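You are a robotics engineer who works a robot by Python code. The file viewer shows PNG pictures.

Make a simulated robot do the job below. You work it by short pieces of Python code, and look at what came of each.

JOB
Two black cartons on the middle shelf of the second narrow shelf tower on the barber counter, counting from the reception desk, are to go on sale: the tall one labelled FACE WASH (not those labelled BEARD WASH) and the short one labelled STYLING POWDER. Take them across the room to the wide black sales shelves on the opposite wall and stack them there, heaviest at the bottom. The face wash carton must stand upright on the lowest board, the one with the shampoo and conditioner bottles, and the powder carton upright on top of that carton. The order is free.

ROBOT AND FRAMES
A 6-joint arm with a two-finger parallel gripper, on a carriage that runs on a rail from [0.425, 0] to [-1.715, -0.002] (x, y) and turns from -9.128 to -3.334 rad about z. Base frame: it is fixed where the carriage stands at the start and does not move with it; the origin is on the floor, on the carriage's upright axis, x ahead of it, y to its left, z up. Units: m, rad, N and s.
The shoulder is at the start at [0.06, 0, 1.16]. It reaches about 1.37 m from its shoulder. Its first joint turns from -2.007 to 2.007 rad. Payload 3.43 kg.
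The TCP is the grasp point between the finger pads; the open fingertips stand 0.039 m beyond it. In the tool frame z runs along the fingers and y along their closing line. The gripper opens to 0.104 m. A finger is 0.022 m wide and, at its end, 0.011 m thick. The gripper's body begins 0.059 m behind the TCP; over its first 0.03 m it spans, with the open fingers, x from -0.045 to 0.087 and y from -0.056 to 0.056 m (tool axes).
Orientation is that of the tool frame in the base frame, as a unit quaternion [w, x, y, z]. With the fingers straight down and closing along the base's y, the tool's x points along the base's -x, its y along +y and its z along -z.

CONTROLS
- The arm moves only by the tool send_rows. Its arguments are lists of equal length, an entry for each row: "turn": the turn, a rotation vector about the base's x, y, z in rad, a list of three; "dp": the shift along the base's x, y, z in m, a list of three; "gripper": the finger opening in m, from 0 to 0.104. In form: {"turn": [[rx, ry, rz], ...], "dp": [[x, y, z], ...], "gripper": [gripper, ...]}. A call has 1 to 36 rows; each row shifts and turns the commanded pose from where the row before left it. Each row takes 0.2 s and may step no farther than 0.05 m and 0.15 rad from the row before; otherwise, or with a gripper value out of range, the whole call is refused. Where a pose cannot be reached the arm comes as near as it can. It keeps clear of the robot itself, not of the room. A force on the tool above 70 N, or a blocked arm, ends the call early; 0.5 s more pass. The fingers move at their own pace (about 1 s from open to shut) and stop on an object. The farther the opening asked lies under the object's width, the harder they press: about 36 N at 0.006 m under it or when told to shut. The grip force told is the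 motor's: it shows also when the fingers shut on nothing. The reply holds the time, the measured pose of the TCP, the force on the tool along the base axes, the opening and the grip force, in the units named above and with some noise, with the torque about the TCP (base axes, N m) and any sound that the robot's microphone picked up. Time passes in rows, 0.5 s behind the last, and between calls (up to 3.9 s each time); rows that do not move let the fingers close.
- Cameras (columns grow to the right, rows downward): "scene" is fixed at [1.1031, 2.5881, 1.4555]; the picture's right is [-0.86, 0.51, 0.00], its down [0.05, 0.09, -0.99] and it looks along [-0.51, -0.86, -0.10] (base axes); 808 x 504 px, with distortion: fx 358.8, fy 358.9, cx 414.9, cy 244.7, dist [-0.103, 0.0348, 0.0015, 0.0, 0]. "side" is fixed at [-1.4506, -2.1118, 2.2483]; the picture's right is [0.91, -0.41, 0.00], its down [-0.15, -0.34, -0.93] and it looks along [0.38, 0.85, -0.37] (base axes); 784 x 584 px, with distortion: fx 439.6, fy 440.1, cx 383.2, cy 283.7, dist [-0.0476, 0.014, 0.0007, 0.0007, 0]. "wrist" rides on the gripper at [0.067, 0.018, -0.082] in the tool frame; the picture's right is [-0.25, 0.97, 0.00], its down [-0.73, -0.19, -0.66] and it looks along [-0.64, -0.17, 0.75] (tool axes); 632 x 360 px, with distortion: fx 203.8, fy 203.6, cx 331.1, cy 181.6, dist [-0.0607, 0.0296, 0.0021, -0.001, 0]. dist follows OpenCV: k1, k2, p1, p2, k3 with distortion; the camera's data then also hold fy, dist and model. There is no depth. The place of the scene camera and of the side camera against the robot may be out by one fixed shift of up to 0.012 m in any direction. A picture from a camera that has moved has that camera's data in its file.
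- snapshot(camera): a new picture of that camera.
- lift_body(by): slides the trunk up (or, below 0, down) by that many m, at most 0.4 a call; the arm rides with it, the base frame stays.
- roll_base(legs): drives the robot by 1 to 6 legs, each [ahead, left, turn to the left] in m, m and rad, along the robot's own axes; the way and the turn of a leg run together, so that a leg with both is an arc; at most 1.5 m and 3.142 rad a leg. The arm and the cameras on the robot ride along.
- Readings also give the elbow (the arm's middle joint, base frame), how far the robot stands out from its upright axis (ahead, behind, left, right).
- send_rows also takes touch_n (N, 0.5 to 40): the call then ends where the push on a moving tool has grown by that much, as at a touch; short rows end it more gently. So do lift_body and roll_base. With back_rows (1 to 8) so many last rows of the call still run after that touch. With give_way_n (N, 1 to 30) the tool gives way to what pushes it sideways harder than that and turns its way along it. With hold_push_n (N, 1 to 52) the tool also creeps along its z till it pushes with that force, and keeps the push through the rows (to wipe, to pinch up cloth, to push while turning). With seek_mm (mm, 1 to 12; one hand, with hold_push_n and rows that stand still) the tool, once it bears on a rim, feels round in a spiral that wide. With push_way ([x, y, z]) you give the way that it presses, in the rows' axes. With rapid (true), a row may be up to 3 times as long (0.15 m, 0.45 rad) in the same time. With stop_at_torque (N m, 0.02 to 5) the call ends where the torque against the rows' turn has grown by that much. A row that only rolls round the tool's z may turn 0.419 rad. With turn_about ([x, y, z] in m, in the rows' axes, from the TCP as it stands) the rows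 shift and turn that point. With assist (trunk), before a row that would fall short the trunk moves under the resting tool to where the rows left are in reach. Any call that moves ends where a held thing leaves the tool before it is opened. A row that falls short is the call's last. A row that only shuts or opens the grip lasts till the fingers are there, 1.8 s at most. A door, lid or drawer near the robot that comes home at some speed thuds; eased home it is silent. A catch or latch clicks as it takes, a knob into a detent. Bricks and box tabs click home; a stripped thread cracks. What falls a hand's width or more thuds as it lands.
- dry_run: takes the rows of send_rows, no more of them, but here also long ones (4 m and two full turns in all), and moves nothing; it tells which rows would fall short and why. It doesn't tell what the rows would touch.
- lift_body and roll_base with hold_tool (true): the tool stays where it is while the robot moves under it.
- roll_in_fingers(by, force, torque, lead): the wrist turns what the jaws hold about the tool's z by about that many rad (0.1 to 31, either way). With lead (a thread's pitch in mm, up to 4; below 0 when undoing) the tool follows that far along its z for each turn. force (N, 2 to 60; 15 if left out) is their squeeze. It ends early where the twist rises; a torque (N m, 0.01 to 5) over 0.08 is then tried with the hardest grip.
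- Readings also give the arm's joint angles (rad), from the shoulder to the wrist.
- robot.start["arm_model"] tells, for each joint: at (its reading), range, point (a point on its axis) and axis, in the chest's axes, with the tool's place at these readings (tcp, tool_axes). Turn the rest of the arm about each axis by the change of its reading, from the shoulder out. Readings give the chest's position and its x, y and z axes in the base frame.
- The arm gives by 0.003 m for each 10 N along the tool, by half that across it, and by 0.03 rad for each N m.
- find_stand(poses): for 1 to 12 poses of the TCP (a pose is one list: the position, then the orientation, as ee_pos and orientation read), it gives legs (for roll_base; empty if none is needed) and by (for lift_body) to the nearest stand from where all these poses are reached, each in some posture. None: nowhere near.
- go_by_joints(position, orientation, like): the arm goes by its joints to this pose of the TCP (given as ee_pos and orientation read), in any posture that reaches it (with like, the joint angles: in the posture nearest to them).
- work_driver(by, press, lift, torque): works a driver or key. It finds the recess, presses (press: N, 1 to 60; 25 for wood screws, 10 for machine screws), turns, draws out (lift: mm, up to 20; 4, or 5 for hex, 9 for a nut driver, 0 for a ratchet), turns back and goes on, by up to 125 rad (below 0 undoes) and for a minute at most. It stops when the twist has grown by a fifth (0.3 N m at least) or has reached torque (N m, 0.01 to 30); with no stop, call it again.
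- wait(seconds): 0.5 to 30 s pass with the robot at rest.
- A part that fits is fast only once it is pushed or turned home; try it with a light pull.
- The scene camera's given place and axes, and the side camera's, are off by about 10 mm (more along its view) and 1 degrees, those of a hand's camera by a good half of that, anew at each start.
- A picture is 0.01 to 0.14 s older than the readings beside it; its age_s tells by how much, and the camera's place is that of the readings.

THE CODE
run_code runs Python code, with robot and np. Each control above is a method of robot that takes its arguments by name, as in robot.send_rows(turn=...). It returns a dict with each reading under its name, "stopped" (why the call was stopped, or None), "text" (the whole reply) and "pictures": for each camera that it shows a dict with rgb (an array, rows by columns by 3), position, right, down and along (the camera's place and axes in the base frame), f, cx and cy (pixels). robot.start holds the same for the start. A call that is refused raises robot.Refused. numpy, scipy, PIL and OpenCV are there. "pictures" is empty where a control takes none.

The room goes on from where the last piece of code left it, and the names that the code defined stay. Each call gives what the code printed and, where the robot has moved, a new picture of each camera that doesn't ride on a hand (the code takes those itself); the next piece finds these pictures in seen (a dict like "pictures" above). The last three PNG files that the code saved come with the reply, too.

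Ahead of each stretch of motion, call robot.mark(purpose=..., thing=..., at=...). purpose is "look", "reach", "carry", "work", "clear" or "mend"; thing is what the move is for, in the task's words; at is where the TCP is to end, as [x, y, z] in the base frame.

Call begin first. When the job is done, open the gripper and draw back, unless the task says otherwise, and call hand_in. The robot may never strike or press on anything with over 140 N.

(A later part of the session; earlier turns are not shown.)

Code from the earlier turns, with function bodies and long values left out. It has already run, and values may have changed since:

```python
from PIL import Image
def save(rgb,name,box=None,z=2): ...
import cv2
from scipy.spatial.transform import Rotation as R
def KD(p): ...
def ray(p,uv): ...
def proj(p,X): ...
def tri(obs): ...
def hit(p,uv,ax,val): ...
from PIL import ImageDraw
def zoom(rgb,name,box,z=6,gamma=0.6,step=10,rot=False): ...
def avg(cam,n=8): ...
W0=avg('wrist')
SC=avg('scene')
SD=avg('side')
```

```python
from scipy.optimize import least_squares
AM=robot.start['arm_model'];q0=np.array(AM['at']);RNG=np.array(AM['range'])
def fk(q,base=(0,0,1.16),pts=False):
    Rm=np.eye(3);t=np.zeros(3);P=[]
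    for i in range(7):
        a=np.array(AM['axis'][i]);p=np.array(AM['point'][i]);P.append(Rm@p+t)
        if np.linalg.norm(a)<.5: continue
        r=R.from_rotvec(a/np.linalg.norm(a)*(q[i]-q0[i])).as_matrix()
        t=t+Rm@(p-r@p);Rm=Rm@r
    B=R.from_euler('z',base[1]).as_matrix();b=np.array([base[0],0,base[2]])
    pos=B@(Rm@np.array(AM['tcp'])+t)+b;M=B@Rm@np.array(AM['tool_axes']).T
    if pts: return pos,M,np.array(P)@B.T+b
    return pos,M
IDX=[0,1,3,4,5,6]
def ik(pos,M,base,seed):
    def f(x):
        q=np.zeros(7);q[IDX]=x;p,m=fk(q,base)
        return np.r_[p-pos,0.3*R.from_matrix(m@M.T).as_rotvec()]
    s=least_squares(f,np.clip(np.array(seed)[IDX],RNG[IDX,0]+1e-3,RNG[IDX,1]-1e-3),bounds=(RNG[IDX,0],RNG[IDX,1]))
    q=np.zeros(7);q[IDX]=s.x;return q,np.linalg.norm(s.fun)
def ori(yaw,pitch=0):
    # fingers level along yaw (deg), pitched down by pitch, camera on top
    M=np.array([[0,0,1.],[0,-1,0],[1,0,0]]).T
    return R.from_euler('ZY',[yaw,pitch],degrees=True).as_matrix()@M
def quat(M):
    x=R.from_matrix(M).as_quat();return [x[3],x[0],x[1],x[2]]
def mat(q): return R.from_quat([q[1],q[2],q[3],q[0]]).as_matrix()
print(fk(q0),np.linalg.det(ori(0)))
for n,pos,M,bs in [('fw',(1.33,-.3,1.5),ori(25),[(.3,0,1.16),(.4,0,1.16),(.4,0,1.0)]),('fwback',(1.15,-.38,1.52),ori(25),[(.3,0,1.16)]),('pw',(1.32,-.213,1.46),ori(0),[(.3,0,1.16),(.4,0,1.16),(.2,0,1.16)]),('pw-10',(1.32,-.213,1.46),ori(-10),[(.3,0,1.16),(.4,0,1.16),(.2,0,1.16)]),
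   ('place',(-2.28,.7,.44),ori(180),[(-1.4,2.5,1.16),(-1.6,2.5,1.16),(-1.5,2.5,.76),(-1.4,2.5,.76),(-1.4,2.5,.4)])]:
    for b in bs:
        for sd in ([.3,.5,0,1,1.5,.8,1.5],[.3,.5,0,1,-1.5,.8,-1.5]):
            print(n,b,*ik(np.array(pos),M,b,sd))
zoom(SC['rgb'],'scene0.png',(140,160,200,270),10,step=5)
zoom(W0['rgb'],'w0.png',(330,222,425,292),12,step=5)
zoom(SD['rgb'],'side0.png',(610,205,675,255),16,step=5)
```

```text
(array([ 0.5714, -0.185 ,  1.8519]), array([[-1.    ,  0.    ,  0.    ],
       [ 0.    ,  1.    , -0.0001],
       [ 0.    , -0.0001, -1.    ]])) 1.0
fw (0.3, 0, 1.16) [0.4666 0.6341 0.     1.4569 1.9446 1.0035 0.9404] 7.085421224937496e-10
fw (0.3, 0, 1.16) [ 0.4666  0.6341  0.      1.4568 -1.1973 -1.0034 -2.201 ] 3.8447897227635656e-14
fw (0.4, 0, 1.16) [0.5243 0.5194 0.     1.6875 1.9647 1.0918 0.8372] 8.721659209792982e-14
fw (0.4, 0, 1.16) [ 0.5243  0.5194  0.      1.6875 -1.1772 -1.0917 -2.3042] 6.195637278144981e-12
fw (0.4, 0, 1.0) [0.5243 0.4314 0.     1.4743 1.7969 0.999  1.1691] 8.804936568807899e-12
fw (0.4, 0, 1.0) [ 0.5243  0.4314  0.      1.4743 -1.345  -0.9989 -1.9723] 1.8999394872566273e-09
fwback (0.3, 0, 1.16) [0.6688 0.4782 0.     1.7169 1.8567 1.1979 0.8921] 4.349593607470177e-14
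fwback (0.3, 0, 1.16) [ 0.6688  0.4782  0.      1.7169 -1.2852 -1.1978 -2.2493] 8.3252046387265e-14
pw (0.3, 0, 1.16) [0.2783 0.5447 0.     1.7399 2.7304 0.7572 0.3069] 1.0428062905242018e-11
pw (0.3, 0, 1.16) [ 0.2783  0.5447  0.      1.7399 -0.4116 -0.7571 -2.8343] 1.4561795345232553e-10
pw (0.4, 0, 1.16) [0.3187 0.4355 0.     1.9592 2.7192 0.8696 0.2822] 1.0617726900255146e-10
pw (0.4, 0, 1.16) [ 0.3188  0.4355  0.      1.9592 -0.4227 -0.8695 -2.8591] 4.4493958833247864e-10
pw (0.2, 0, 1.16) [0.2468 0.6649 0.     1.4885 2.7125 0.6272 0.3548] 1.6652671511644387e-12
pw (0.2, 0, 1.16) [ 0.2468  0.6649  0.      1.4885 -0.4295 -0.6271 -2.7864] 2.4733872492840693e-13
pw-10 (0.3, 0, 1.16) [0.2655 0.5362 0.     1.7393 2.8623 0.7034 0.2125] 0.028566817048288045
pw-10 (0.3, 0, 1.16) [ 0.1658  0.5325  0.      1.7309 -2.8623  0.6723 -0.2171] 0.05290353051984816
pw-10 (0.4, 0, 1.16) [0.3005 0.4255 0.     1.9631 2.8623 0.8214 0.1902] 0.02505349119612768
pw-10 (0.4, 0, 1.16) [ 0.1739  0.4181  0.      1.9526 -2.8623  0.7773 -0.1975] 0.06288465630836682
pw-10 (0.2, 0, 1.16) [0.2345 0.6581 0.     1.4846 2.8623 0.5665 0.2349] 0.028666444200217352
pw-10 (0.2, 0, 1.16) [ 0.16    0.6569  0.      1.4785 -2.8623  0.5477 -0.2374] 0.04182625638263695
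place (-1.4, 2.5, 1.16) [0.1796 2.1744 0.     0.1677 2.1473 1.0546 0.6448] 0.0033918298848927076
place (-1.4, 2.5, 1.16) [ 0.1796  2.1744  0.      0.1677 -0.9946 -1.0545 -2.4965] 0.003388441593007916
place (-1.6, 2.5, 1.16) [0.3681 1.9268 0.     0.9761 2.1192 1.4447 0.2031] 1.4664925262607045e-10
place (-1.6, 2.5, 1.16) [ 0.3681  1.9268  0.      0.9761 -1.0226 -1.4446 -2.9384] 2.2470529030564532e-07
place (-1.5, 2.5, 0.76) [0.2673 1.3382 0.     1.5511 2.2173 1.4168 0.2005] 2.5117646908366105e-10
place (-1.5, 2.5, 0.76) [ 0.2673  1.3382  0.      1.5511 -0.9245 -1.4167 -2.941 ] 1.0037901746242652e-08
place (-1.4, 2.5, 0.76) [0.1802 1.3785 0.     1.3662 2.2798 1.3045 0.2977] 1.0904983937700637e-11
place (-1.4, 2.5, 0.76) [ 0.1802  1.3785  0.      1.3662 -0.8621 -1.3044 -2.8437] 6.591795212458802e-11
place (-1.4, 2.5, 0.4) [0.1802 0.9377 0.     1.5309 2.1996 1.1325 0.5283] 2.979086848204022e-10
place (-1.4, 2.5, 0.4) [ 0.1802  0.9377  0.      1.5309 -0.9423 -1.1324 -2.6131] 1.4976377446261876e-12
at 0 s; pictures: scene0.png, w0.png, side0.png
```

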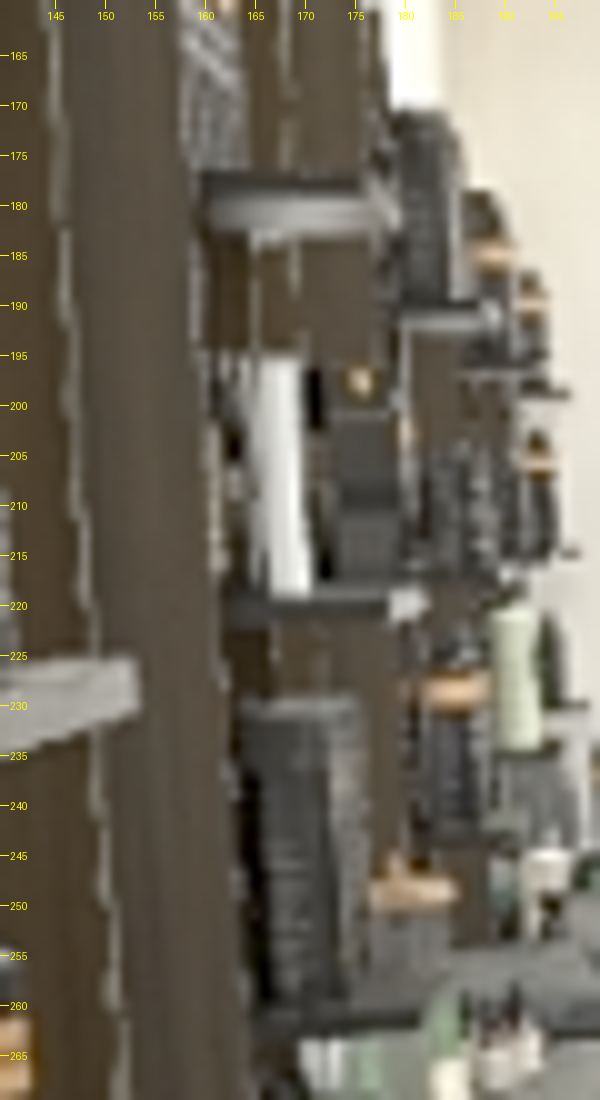

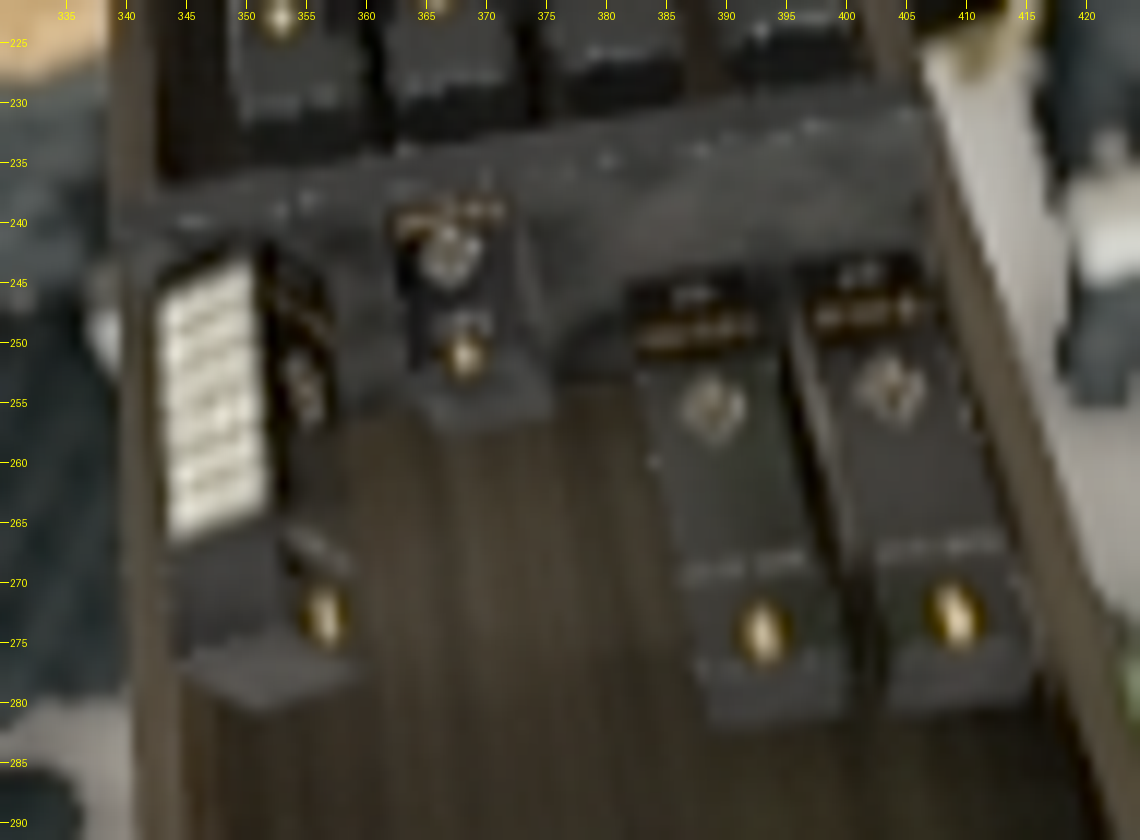

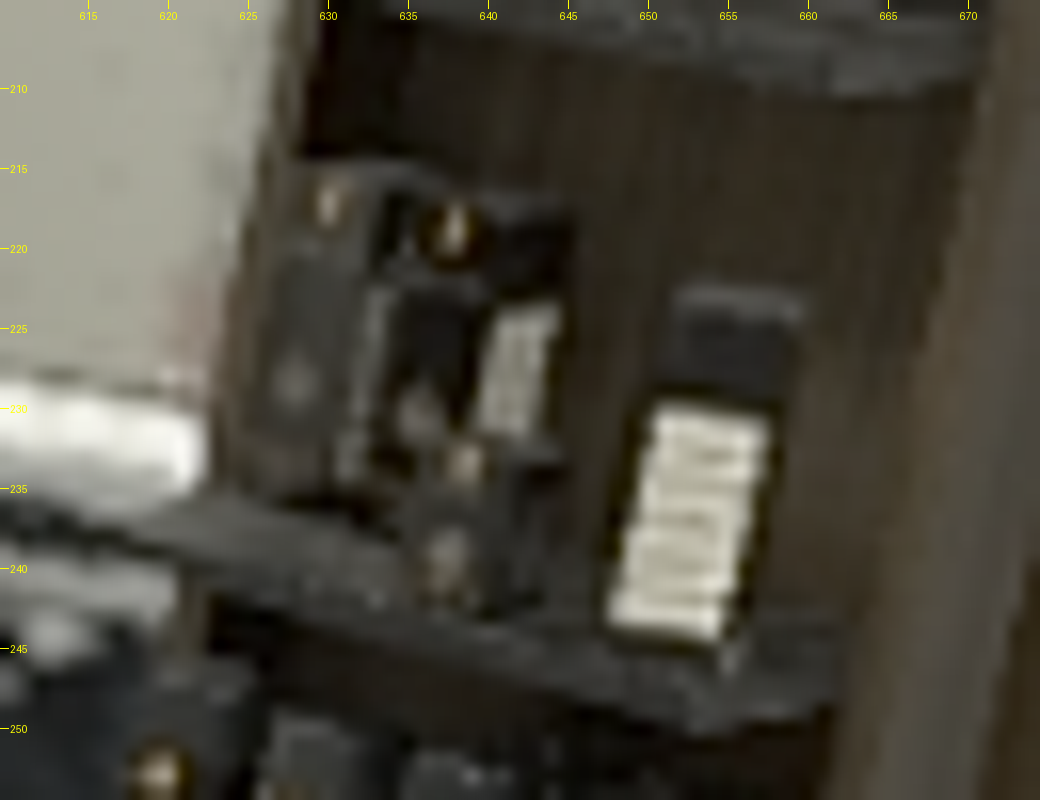

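```python
def rect(p,uvs,z):
    P=np.array([hit(p,uv,2,z) for uv in uvs]);E=np.roll(P,-1,0)-P
    print(P,P.mean(0),np.linalg.norm(E,axis=1),np.degrees(np.arctan2(E[:,1],E[:,0])))
rect(W0,[(344,276.2),(353,273.8),(360,277.8),(351.5,281)],1.575)
rect(W0,[(364,253),(372.5,251.5),(375.5,256),(366.5,257.8)],1.49)
rect(W0,[(342.6,246.5),(350.3,242.7)],1.425)
rect(W0,[(343.6,267),(351.8,263.8)],1.527)
rect(W0,[(345.5,240),(380,234.8),(405,231)],1.41)
ST=dict(robot.start)
def show(r):
    global ST
    ST=r;print(r['text'])
def cur(): return np.array(ST['ee_pos']),mat(ST['orientation'])
def cbase(): return (ST['chest position'][0],np.arctan2(ST['chest axes'][0][1],ST['chest axes'][0][0]),ST['chest position'][2])
def rows_from(path,g0,g1=None,vp=.045,vr=.13,ein=True,eout=True):
    # path: dense list of (pos,M); resample with eased ends
    P=np.array([p for p,m in path]);Rs=R.from_matrix(np.array([m for p,m in path]))
    ds=np.maximum(np.linalg.norm(np.diff(P,axis=0),axis=1)/vp,(Rs[1:]*Rs[:-1].inv()).magnitude()/vr)+1e-9
    S=np.r_[0,np.cumsum(ds)];n=1
    while True:
        w=np.ones(n)
        for i,e in enumerate((.35,.7)):
            if i<n:
                if ein: w[i]=min(w[i],e)
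                if eout: w[-1-i]=min(w[-1-i],e)
        if w.sum()>=S[-1]: break
        n+=1
    s=np.clip(np.r_[0,np.cumsum(w)]/w.sum()*S[-1],0,S[-1])
    from scipy.spatial.transform import Slerp
    Pi=np.stack([np.interp(s,S,P[:,k]) for k in range(3)],1);Ri=Slerp(S,Rs)(s)
    g=[g0 if g1 is None else g1]*n
    return dict(turn=(Ri[1:]*Ri[:-1].inv()).as_rotvec().tolist(),dp=np.diff(Pi,axis=0).tolist(),gripper=list(map(float,g)))
def line(a,b,n=40):
    rv=R.from_matrix(b[1]@a[1].T).as_rotvec()
    return [(np.array(a[0])*(1-t)+np.array(b[0])*t,R.from_rotvec(rv*t).as_matrix()@a[1]) for t in np.linspace(0,1,n)]
def joints_along(path,base,q,every=4):
    for i,(p,m) in enumerate(path):
        q,e=ik(p,m,base,q)
        if i%every==0 or i==len(path)-1: print(p,q[IDX],round(e,4))
    return q
b=(.3,0,1.16)
qa,e=ik(np.array([1.08,-.31,1.60]),ori(20,10),b,[.3,.5,0,1,1.5,.8,1.5]);print(qa,e)
for t in np.linspace(0,1,9):
    p,m=fk(q0*(1-t)+qa*t,b);print(p,m[:,2],m[:,0])
pp=line(fk(q0,b),fk(qa,b));joints_along(pp,b,q0);print(R.from_matrix(fk(qa,b)[1]@fk(q0,b)[1].T).as_rotvec())
```

```text
[[ 1.3055 -0.3228  1.575 ]
 [ 1.2938 -0.2841  1.575 ]
 [ 1.3373 -0.2633  1.575 ]
 [ 1.3583 -0.3022  1.575 ]] [ 1.3237 -0.2931  1.575 ] [0.0404 0.0482 0.0443 0.0566] [ 106.8101   25.6454  -61.7072 -158.7337]
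[[ 1.2997 -0.2314  1.49  ]
 [ 1.2972 -0.1952  1.49  ]
 [ 1.3379 -0.1871  1.49  ]
 [ 1.3428 -0.2267  1.49  ]] [ 1.3194 -0.2101  1.49  ] [0.0362 0.0415 0.04   0.0433] [  94.0257   11.3215  -82.87   -173.839 ]
[[ 1.3321 -0.3279  1.425 ]
 [ 1.31   -0.2875  1.425 ]] [ 1.3211 -0.3077  1.425 ] [0.0461 0.0461] [118.6315 -61.3685]
[[ 1.3251 -0.3264  1.527 ]
 [ 1.3064 -0.2877  1.527 ]] [ 1.3157 -0.307   1.527 ] [0.043 0.043] [115.7217 -64.2783]
[[ 1.306  -0.308   1.41  ]
 [ 1.306  -0.1508  1.41  ]
 [ 1.3064 -0.0411  1.41  ]] [ 1.3061 -0.1666  1.41  ] [0.1572 0.1097 0.2669] [ 90.0135  89.7502 -90.0947]
[0.6325 0.2566 0.     1.8108 1.7022 0.9717 1.0865] 9.90123765699502e-14
[ 0.8714 -0.185   1.8519] [ 0.     -0.0001 -1.    ] [-1.  0.  0.]
[ 0.9129 -0.1759  1.8068] [ 0.0814  0.1851 -0.9793] [-0.9863  0.1564 -0.0524]
[ 0.9501 -0.1668  1.769 ] [ 0.1737  0.3684 -0.9133] [-0.935   0.353  -0.0354]
[ 0.9841 -0.1625  1.7387] [ 0.2823  0.5247 -0.8031] [-0.8318  0.5509  0.0675]
[ 1.0152 -0.1673  1.7144] [ 0.4091  0.6306 -0.6595] [-0.6698  0.6984  0.2523]
[ 1.0428 -0.1843  1.6927] [ 0.5499  0.6679 -0.5015] [-0.4561  0.7431  0.4897]
[ 1.065  -0.2149  1.6692] [ 0.694   0.6277 -0.3526] [-0.2163  0.6489  0.7295]
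[ 1.0785 -0.258   1.6395] [ 0.8254  0.5125 -0.2368] [0.007  0.41   0.9121]
[ 1.08 -0.31  1.6 ] [ 0.9254  0.3368 -0.1736] [0.1632 0.0594 0.9848]
[ 0.8714 -0.185   1.8519] [ 0.3472  0.1405  1.0109  0.      1.9902 -0.3472] 0.0
[ 0.8928 -0.1978  1.8261] [ 0.419   0.1816  1.0297  0.1873  2.0071 -0.1207] 0.0021
[ 0.9142 -0.2106  1.8002] [0.4852 0.2173 1.0641 0.3781 1.9974 0.1034] 0.0
[ 0.9356 -0.2235  1.7744] [0.5438 0.2383 1.1338 0.5608 1.9361 0.3086] 0.0
[ 0.957  -0.2363  1.7486] [0.5935 0.2502 1.2247 0.7309 1.8409 0.4881] 0.0
[ 0.9784 -0.2491  1.7227] [0.6329 0.2554 1.3298 0.8904 1.7204 0.6411] 0.0
[ 0.9998 -0.2619  1.6969] [0.6603 0.2562 1.4418 1.0449 1.5818 0.7702] 0.0
[ 1.0212 -0.2747  1.671 ] [0.6742 0.2549 1.554  1.2017 1.4301 0.8788] 0.0
[ 1.0426 -0.2876  1.6452] [0.673  0.2534 1.66   1.3679 1.2689 0.9695] 0.0
[ 1.064  -0.3004  1.6194] [0.6558 0.2538 1.7532 1.5505 1.1009 1.0431] 0.0
[ 1.08 -0.31  1.6 ] [0.6325 0.2566 1.8108 1.7022 0.9717 1.0865] 0.0
[ 1.8362  0.3237 -2.1882]
at 0 s; pictures: none, as the robot has not moved
```

```python
for a in [(232,52),(227,89),(224,112)]:
    for bb in [(647,42),(530,58)]: print(a,bb,*tri([(SC,a),(SD,bb)]))
b=(.3,0,1.16)
V1=(np.array([1.18,-.21,1.51]),ori(6,15))
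qa,e=ik(*V1,b,[.3,.5,0,1,1.5,.8,1.5]);print(qa,e)
def jline(qs,qe,b,a,z,n=41):
    out=[]
    e0=R.from_matrix(a[1]@fk(qs,b)[1].T).as_rotvec()
    for t in np.linspace(0,1,n):
        out.append((a[0]*(1-t)+z[0]*t,R.from_rotvec(e0*(1-t)).as_matrix()@fk(qs*(1-t)+qe*t,b)[1]))
    return out
pp=jline(q0,qa,b,fk(q0,b),V1);joints_along(pp,b,q0)
print(len(rows_from(pp,.104)['dp']))
pp=line(fk(q0,b),V1);joints_along(pp,b,q0)
print(len(rows_from(pp,.104)['dp']))
```

```text
(232, 52) (647, 42) [ 0.9204 -0.3036  2.6001] [array([ 0.5, -1. ]), array([0.7, 1.5])]
(232, 52) (530, 58) [0.8816 0.42   2.4585] [array([ 17. , -24.5]), array([13.1, 20.7])]
(227, 89) (647, 42) [ 0.9065 -0.3838  2.4776] [array([  7., -17.]), array([ 8. , 25.1])]
(227, 89) (530, 58) [0.8744 0.3605 2.3627] [array([ 22.3, -39.7]), array([16.9, 35.5])]
(224, 112) (647, 42) [ 0.906  -0.4139  2.3944] [array([ 10. , -27.5]), array([ 9.9, 41.8])]
(224, 112) (530, 58) [0.8791 0.349  2.2976] [array([ 24.3, -50.6]), array([17.4, 45.7])]
[0.3608 0.316  0.     1.8907 2.1833 0.5584 0.7497] 1.3544672737664973e-11
[ 0.8714 -0.185   1.8519] [ 0.3472  0.1405  1.0109  0.      1.9902 -0.3472] 0.0
[ 0.9023 -0.1875  1.8177] [ 0.4115  0.1479  1.0958  0.2217  1.873  -0.2953] 0.0
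[ 0.9331 -0.19    1.7835] [ 0.471   0.1613  1.1926  0.4453  1.7621 -0.2325] 0.0
[ 0.964  -0.1925  1.7493] [ 0.5185  0.1788  1.3019  0.6661  1.6529 -0.1574] 0.0
[ 0.9948 -0.195   1.7151] [ 0.5502  0.1984  1.4208  0.8831  1.5407 -0.0702] 0.0
[ 1.0257 -0.1975  1.6809] [0.5639 0.2183 1.5436 1.0985 1.4215 0.0287] 0.0
[ 1.0566 -0.2     1.6468] [0.5586 0.2372 1.6627 1.316  1.2916 0.1392] 0.0
[ 1.0874 -0.2025  1.6126] [0.5333 0.2546 1.7682 1.5381 1.1469 0.2628] 0.0
[ 1.1183 -0.205   1.5784] [0.4887 0.2715 1.849  1.7637 0.9814 0.4024] 0.0
[ 1.1491 -0.2075  1.5442] [0.4285 0.2903 1.8932 1.9849 0.7874 0.5621] 0.0
[ 1.18 -0.21  1.51] [0.3608 0.316  1.8907 2.1833 0.5584 0.7497] 0.0
27
[ 0.8714 -0.185   1.8519] [ 0.3472  0.1405  1.0109  0.      1.9902 -0.3472] 0.0
[ 0.9031 -0.1876  1.8168] [ 0.3996  0.1779  1.0543  0.1955  1.9645 -0.0799] 0.0
[ 0.9347 -0.1901  1.7818] [0.4468 0.2022 1.1284 0.386  1.8848 0.1637] 0.0
[ 0.9664 -0.1927  1.7467] [0.4855 0.2162 1.2272 0.5636 1.7607 0.3727] 0.0
[ 0.998  -0.1953  1.7116] [0.5133 0.2235 1.3424 0.7312 1.6038 0.5449] 0.0
[ 1.0297 -0.1978  1.6766] [0.5273 0.2279 1.4652 0.8981 1.4244 0.6824] 0.0
[ 1.0613 -0.2004  1.6415] [0.5251 0.2331 1.5873 1.0774 1.2315 0.7863] 0.0
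[ 1.093  -0.2029  1.6064] [0.5048 0.2427 1.7    1.2852 1.0336 0.8537] 0.0
[ 1.1246 -0.2055  1.5714] [0.4658 0.26   1.7946 1.5419 0.8411 0.8753] 0.0
[ 1.1563 -0.2081  1.5363] [0.4103 0.2876 1.8624 1.8724 0.6674 0.8342] 0.0
[ 1.18 -0.21  1.51] [0.3608 0.316  1.8907 2.1833 0.5584 0.7497] 0.0
26
at 0 s; pictures: none, as the robot has not moved
```

```python
robot.mark(purpose='reach',thing='FACE WASH carton',at=[1.335,-0.297,1.505])
show(robot.roll_base(legs=[[0.3,0,0]]))
W1=avg('wrist',6)
pp=line(cur(),V1)
rows=rows_from(pp,.104,vr=.14)
d=robot.dry_run(**rows);print(d['text'])
if ST['stopped'] is None:
    show(robot.send_rows(**rows))
W2=avg('wrist',12)
def up(p):
    # the same camera, picture turned by 180 degrees
    q=dict(p);h,w=p['rgb'].shape[:2]
    q['rgb']=p['rgb'][::-1,::-1].copy();q['right']=-p['right'];q['down']=-p['down'];q['cx']=w-1-p['cx'];q['cy']=h-1-p['cy']
    q['dist']=np.array(p['dist'])*[1,1,-1,-1,1];return q
zoom(W1['rgb'],'w1.png',(0,0,632,360),2,step=40)
zoom(W2['rgb'],'w2.png',(0,0,632,360),2.5,step=20)
```

```text
t: 2.4
ee_pos: [0.8742, -0.1848, 1.852]
orientation: [0.0, -0.001, 1.0, -0.001]
ft_force: [0.1, 0.2, 0.3]
wrist_torque: [-0.05, 0.05, 0.03]
gripper_width: 0.1041
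grip_force: 0.1
joint angles: [0.347, 0.141, 0.0, 1.011, 0.0, 1.99, -0.347]
elbow: [0.4983, -0.0479, 1.8369]
trunk travel left (down, up): [-0.775, 0.215]
robot x, y, heading: [0.2995, -0.0024, 0.001]
stands out: [0.637, 2.247, 0.38, 0.251]
chest position: [0.3022, 0.0007, 1.1596]
chest axes: [[1.0, 0.0016, -0.0001], [-0.0016, 1.0, 0.0], [0.0001, 0.0, 1.0]]
would fall short: row 3, 4, 5, 6, 7, 8, 9, 10, 11, 12, 13, 14, 15, 16, 17, 18, 19, 20, 21, 22, 23, 24 (row 3: the arm would meet the robot's body; short by 0.021 m and 0.14 rad; another posture of the arm reaches the last pose; with assist the robot looks for a place from which the rows are in reach)
t: 3.2
ee_pos: [0.8868, -0.185, 1.8376]
orientation: [-0.002, 0.053, 0.998, 0.041]
ft_force: [-0.5, -1.3, 0.4]
wrist_torque: [-0.01, -0.04, -0.01]
gripper_width: 0.1041
grip_force: 0.1
joint angles: [0.37, 0.159, 0.0, 1.023, 0.084, 1.99, -0.229]
elbow: [0.509, -0.0549, 1.835]
out of reach, approached as far as the arm can: row 3 (row 3: the arm would meet the robot's body; short by 0.021 m and 0.14 rad)
joints allow a turn about the tool's z of: [3.142, -2.618]
trunk travel left (down, up): [-0.775, 0.215]
robot x, y, heading: [0.3, -0.0024, 0.001]
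stands out: [0.649, 2.247, 0.381, 0.262]
chest position: [0.3024, 0.0008, 1.1596]
chest axes: [[1.0, 0.0016, 0.0001], [-0.0016, 1.0, -0.0001], [-0.0001, 0.0001, 1.0]]
at 3 s; pictures: scene, side, w1.png, w2.png
```

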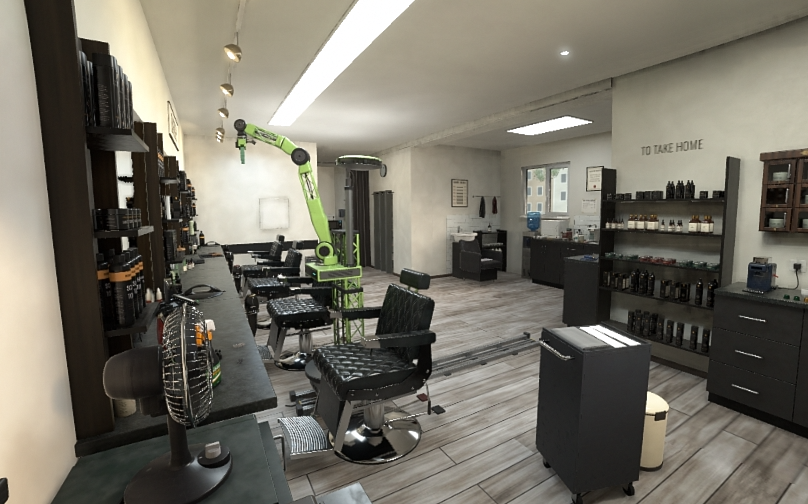

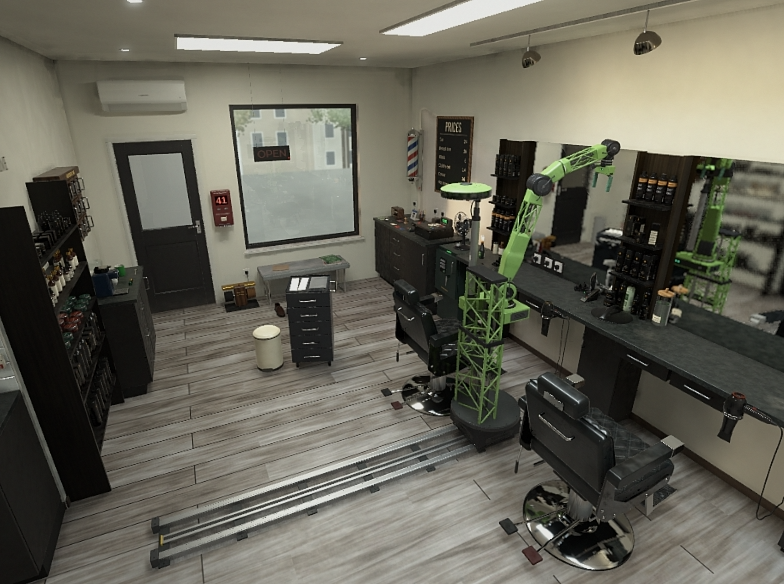

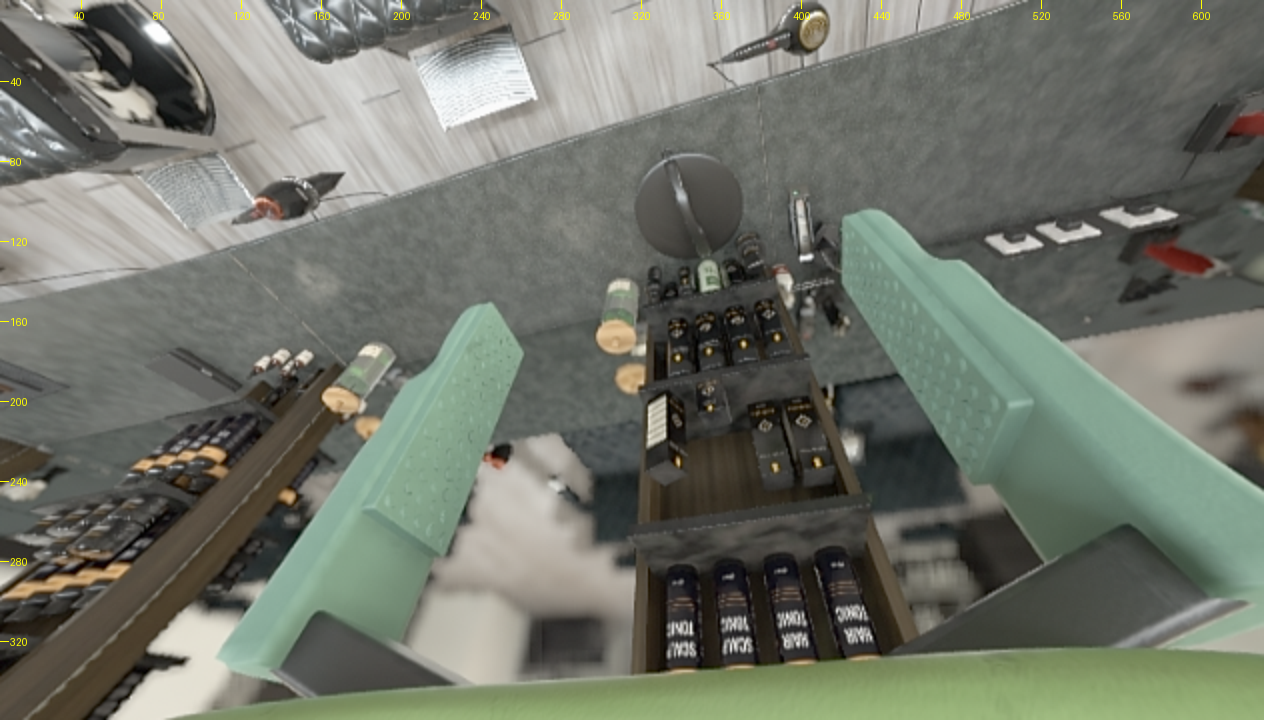

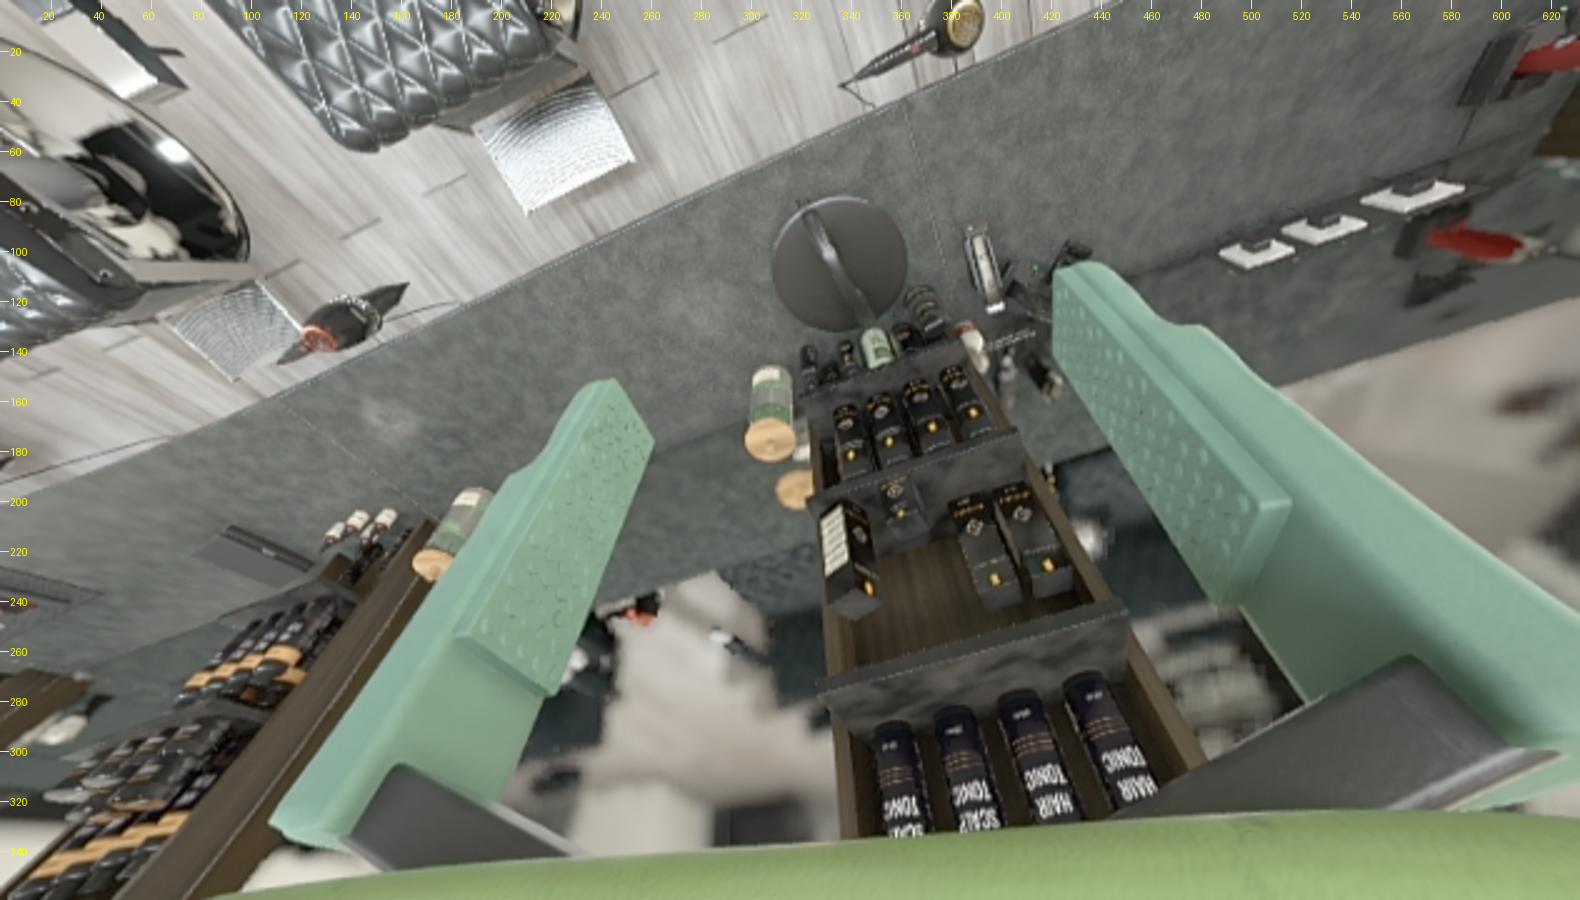

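```python
b=cbase();qc=np.array(ST['joint angles'])
qa,e=ik(*V1,b,[.3,.5,0,1,1.5,.8,1.5])
pp=jline(qc,qa,b,cur(),V1)
rows=rows_from(pp,.104,vr=.14)
d=robot.dry_run(**rows);print(d)
qb,e=ik(*V1,b,[.3,.5,0,1,-1.5,-.8,-1.5]);print(qb,e)
pp2=jline(qc,qb,b,cur(),V1)
rows2=rows_from(pp2,.104,vr=.14);print(len(rows2['dp']))
print(robot.dry_run(**rows2)['text'])
```

```text
{'stopped': None, 'text': "would fall short: row 1, 2, 3, 4, 5, 6, 7, 8, 9, 10, 11, 12, 13, 14, 15, 16, 17, 18, 19, 20, 21, 22, 23, 24 (row 1: the arm would meet the robot's body; short by 0.011 m and 0.052 rad; another posture of the arm reaches the last pose; with assist the robot looks for a place from which the rows are in reach)", 'would fall short': "row 1, 2, 3, 4, 5, 6, 7, 8, 9, 10, 11, 12, 13, 14, 15, 16, 17, 18, 19, 20, 21, 22, 23, 24 (row 1: the arm would meet the robot's body; short by 0.011 m and 0.052 rad; another posture of the arm reaches the last pose; with assist the robot looks for a place from which the rows are in reach)", 'pictures': {}}
[ 0.3639  0.3129  0.      1.8948 -0.9595 -0.5598 -2.3917] 1.5020210573211025e-13
27
would fall short: row 22, 23, 24, 25, 26, 27 (row 22: joint 4 at its end (1 is at the shoulder); short by 0.009 m and 0.087 rad; another posture of the arm reaches the last pose; with assist the robot looks for a place from which the rows are in reach)
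at 3 s; pictures: scene, side
```

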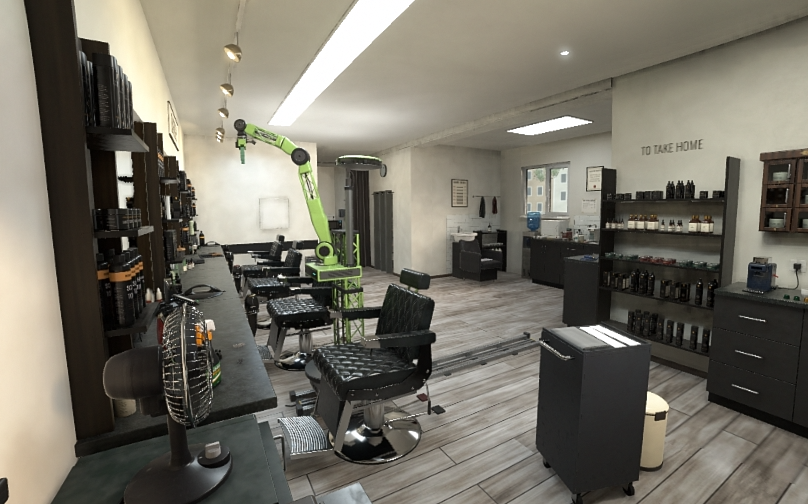

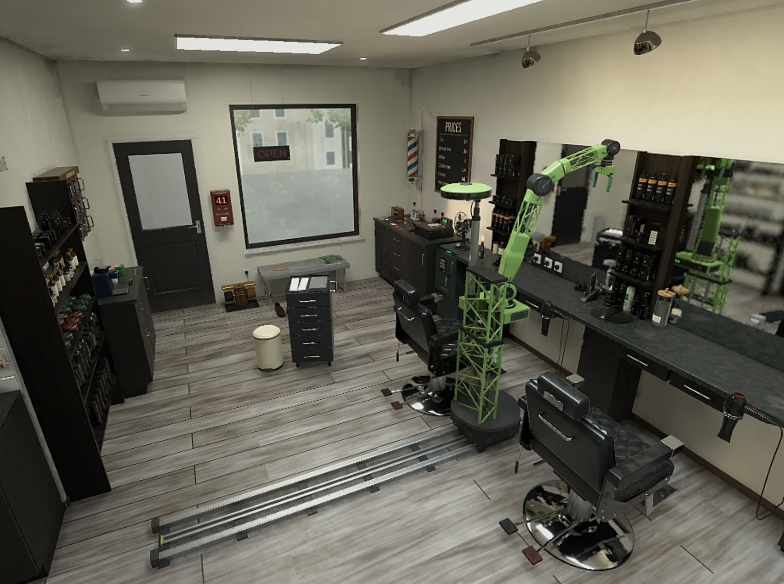

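```python
def jpath(qs,qe,b,n=31):
    a=cur();f0=fk(qs,b);dp=a[0]-f0[0];dM=a[1]@f0[1].T
    return [(fk(qs*(1-t)+qe*t,b)[0]+dp,dM@fk(qs*(1-t)+qe*t,b)[1]) for t in np.linspace(0,1,n)]
for j,dq in [(0,.3),(0,-1.2),(1,.5),(3,.8),(4,1.5),(5,-1),(6,2)]:
    q=qc.copy();q[j]+=dq
    rw=rows_from(jpath(qc,q,b),.104)
    print(j,dq,len(rw['dp']),robot.dry_run(**rw)['text'])
zoom(seen['side']['rgb'],'side1.png',(430,170,560,450),4,step=20)
zoom(seen['scene']['rgb'],'scene1.png',(280,140,400,350),5,step=20)
```

```text
0 0.3 6 would fall short: row 1, 2, 3, 4, 5, 6 (row 1: the arm would meet the robot's body; short by 0.014 m and 0.017 rad; no clear posture reaches the last pose from here; with assist the robot looks for a place from which the rows are in reach)
0 -1.2 17 would fall short: row 11, 12, 13, 14, 15, 16, 17 (row 11: the arm would meet the robot's body; short by 0.033 m and 0.052 rad; no clear posture reaches the last pose from here; with assist the robot looks for a place from which the rows are in reach)
1 0.5 12 every row is in reach
3 0.8 10 every row is in reach
4 1.5 14 every row is in reach
5 -1 10 every row is in reach
6 2 18 every row is in reach
at 3 s; pictures: scene, side, side1.png, scene1.png
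```

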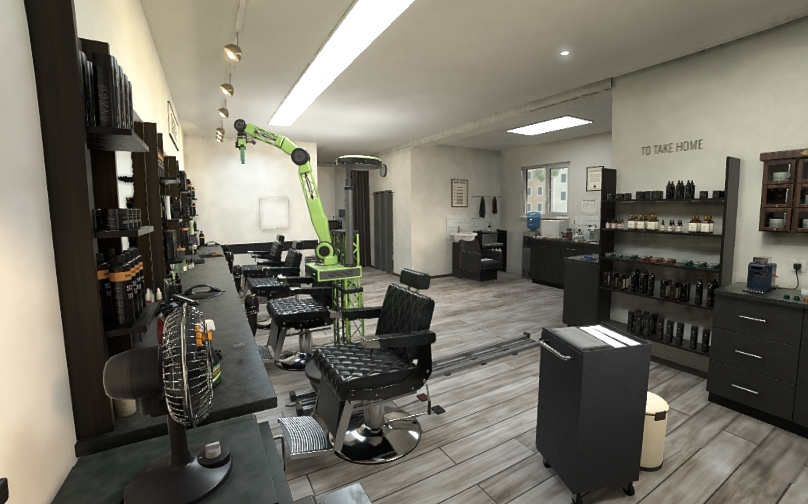

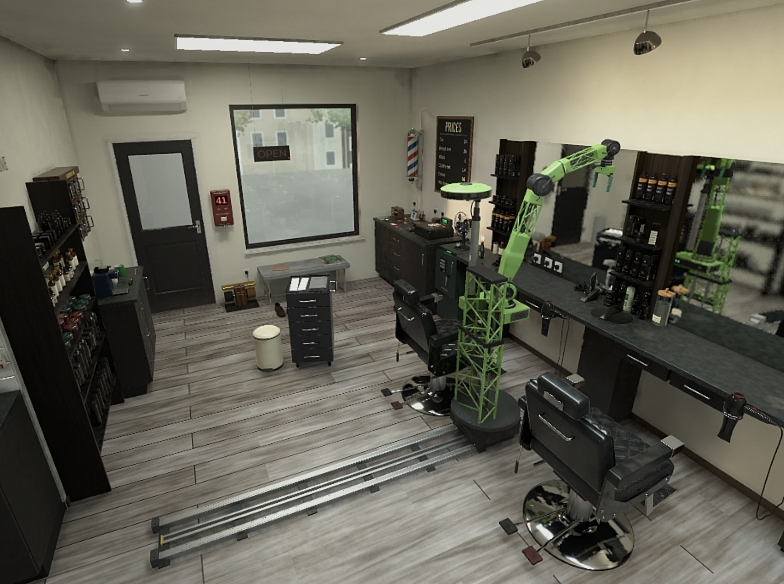

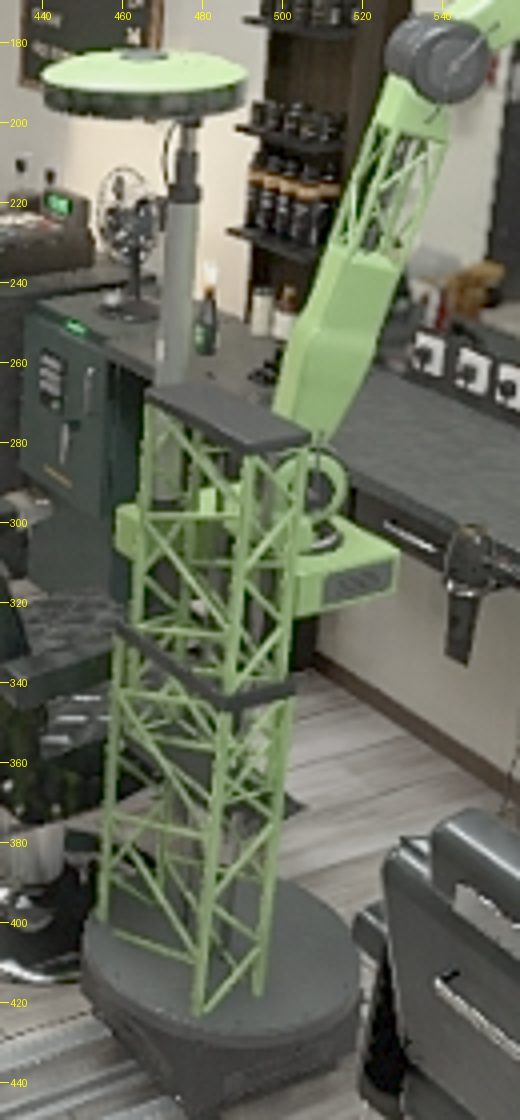

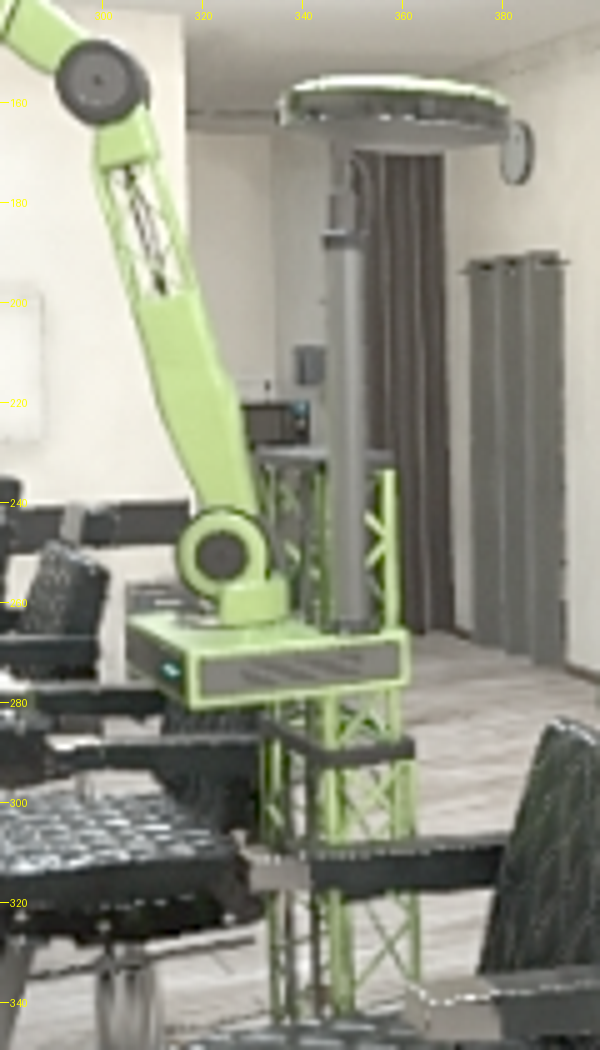

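```python
def go(rows,**kw):
    d=robot.dry_run(**rows)
    if 'every row is in reach' not in d['text']:
        print('NOT SENT:',d['text']);return False
    show(robot.send_rows(**rows,**kw));return ST['stopped'] is None
robot.mark(purpose='reach',thing='FACE WASH carton',at=[1.335,-0.297,1.505])
show(robot.roll_base(legs=[[0,0,-0.38]],hold_tool=True))
pp=line(cur(),V1)
if go(rows_from(pp,.104,vr=.14)):
    W3=avg('wrist',12)
    zoom(W3['rgb'],'w3.png',(0,0,632,360),2.5,step=20)
```

```text
t: 6.9
ee_pos: [0.8841, -0.1906, 1.8373]
orientation: [-0.004, 0.059, 0.997, 0.039]
ft_force: [-0.1, 0.0, -0.2]
wrist_torque: [0.0, -0.04, 0.03]
gripper_width: 0.1041
grip_force: 0.1
joint angles: [-0.051, 0.154, 0.0, 1.03, 0.08, 1.986, -0.188]
elbow: [0.5003, -0.0716, 1.8331]
trunk travel left (down, up): [-0.775, 0.215]
robot x, y, heading: [0.3009, -0.0002, -0.386]
stands out: [0.673, 2.129, 0.38, 0.978]
chest position: [0.3019, 0.0007, 1.1596]
chest axes: [[0.9255, -0.3788, 0.0001], [0.3788, 0.9255, 0.0], [-0.0001, 0.0, 1.0]]
t: 11.9
ee_pos: [1.1802, -0.2112, 1.5099]
orientation: [-0.032, 0.792, 0.042, 0.609]
ft_force: [-0.6, -0.9, -0.1]
wrist_torque: [0.0, 0.02, 0.06]
gripper_width: 0.1041
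grip_force: 0.1
joint angles: [-0.059, 0.311, 0.0, 1.899, 2.231, 0.541, 0.717]
elbow: [0.5972, -0.1041, 1.8045]
joints allow a turn about the tool's z of: [2.269, -3.665]
trunk travel left (down, up): [-0.775, 0.215]
robot x, y, heading: [0.3009, -0.0002, -0.384]
stands out: [0.959, 2.13, 0.38, 0.978]
chest position: [0.3021, 0.0006, 1.1596]
chest axes: [[0.9255, -0.3786, -0.0001], [0.3786, 0.9255, 0.0001], [0.0, -0.0001, 1.0]]
at 12 s; pictures: scene, side, w3.png
```

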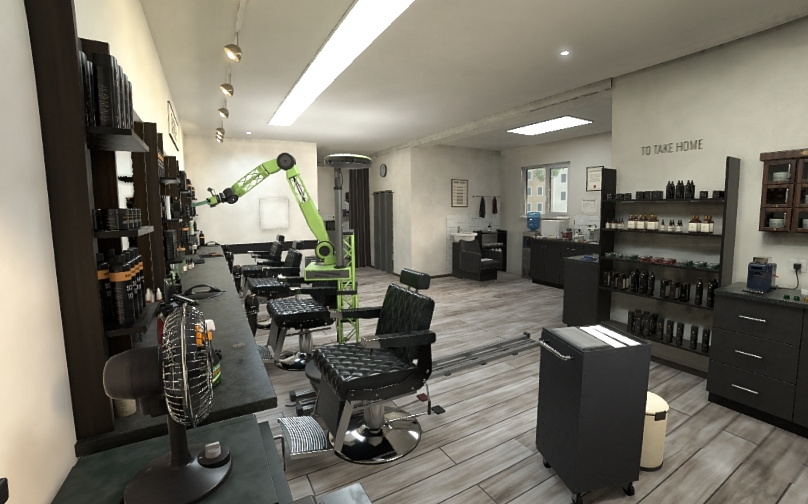

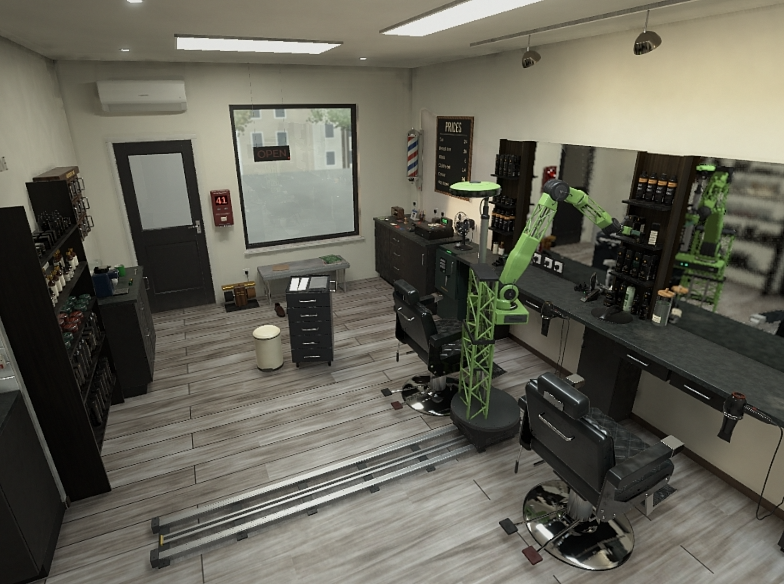

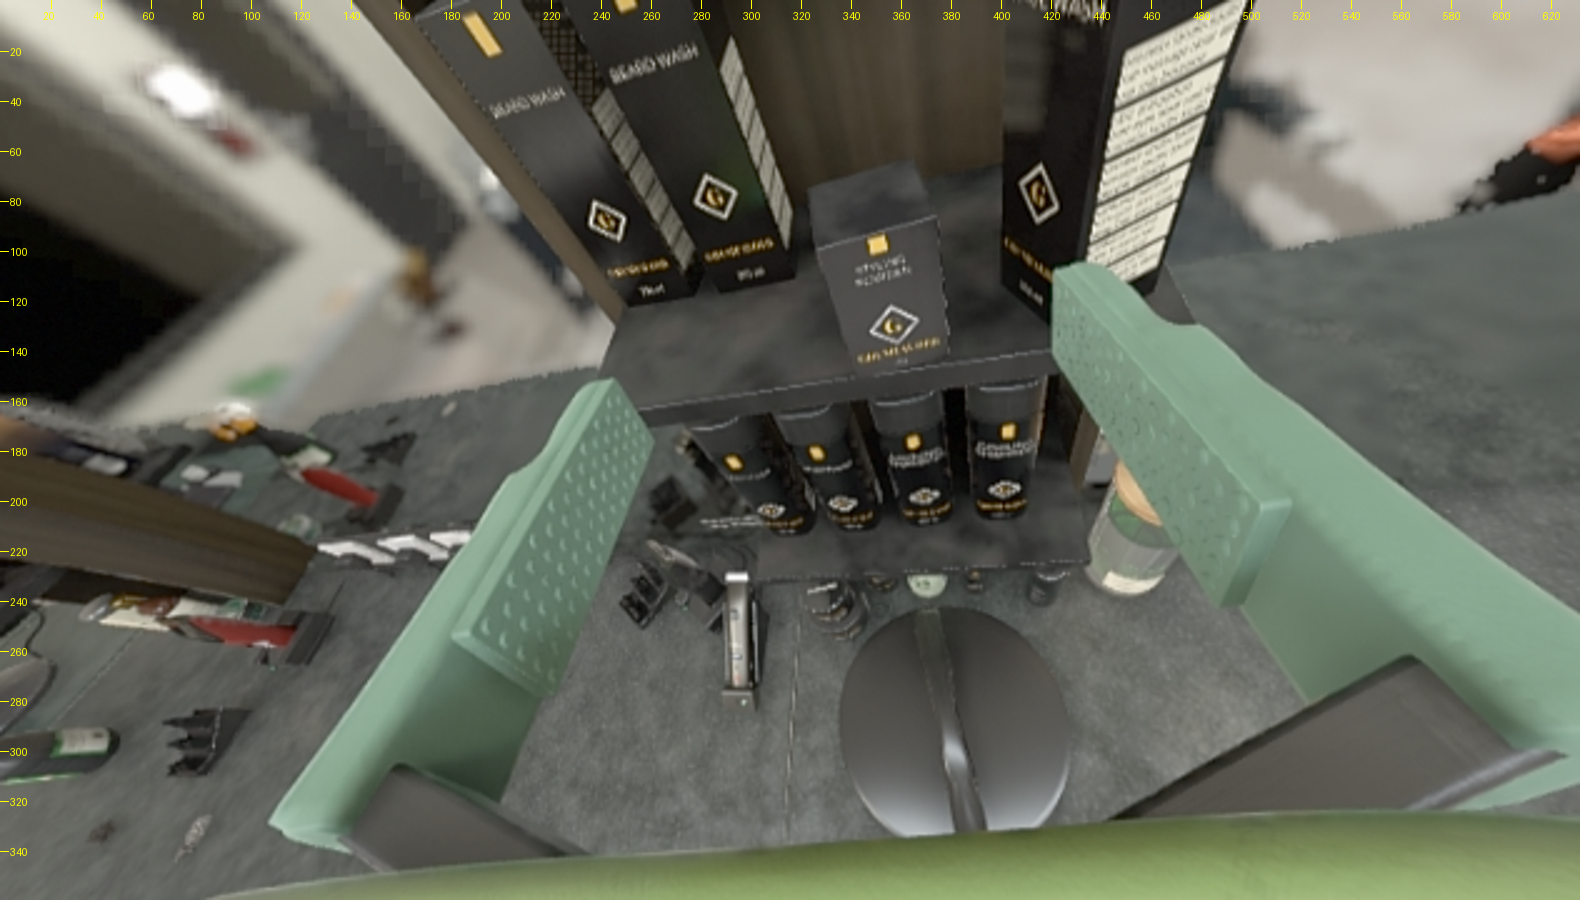

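```python
zoom(W3['rgb'],'w3.png',(310,0,510,165),7,gamma=.5)
zoom(W1['rgb'],'w1.png',(312,175,385,250),14,step=5,gamma=.5)
zoom(W2['rgb'],'w2.png',(315,178,388,253),14,step=5,gamma=.5)
```

```text
at 12 s; pictures: w3.png, w1.png, w2.png
```

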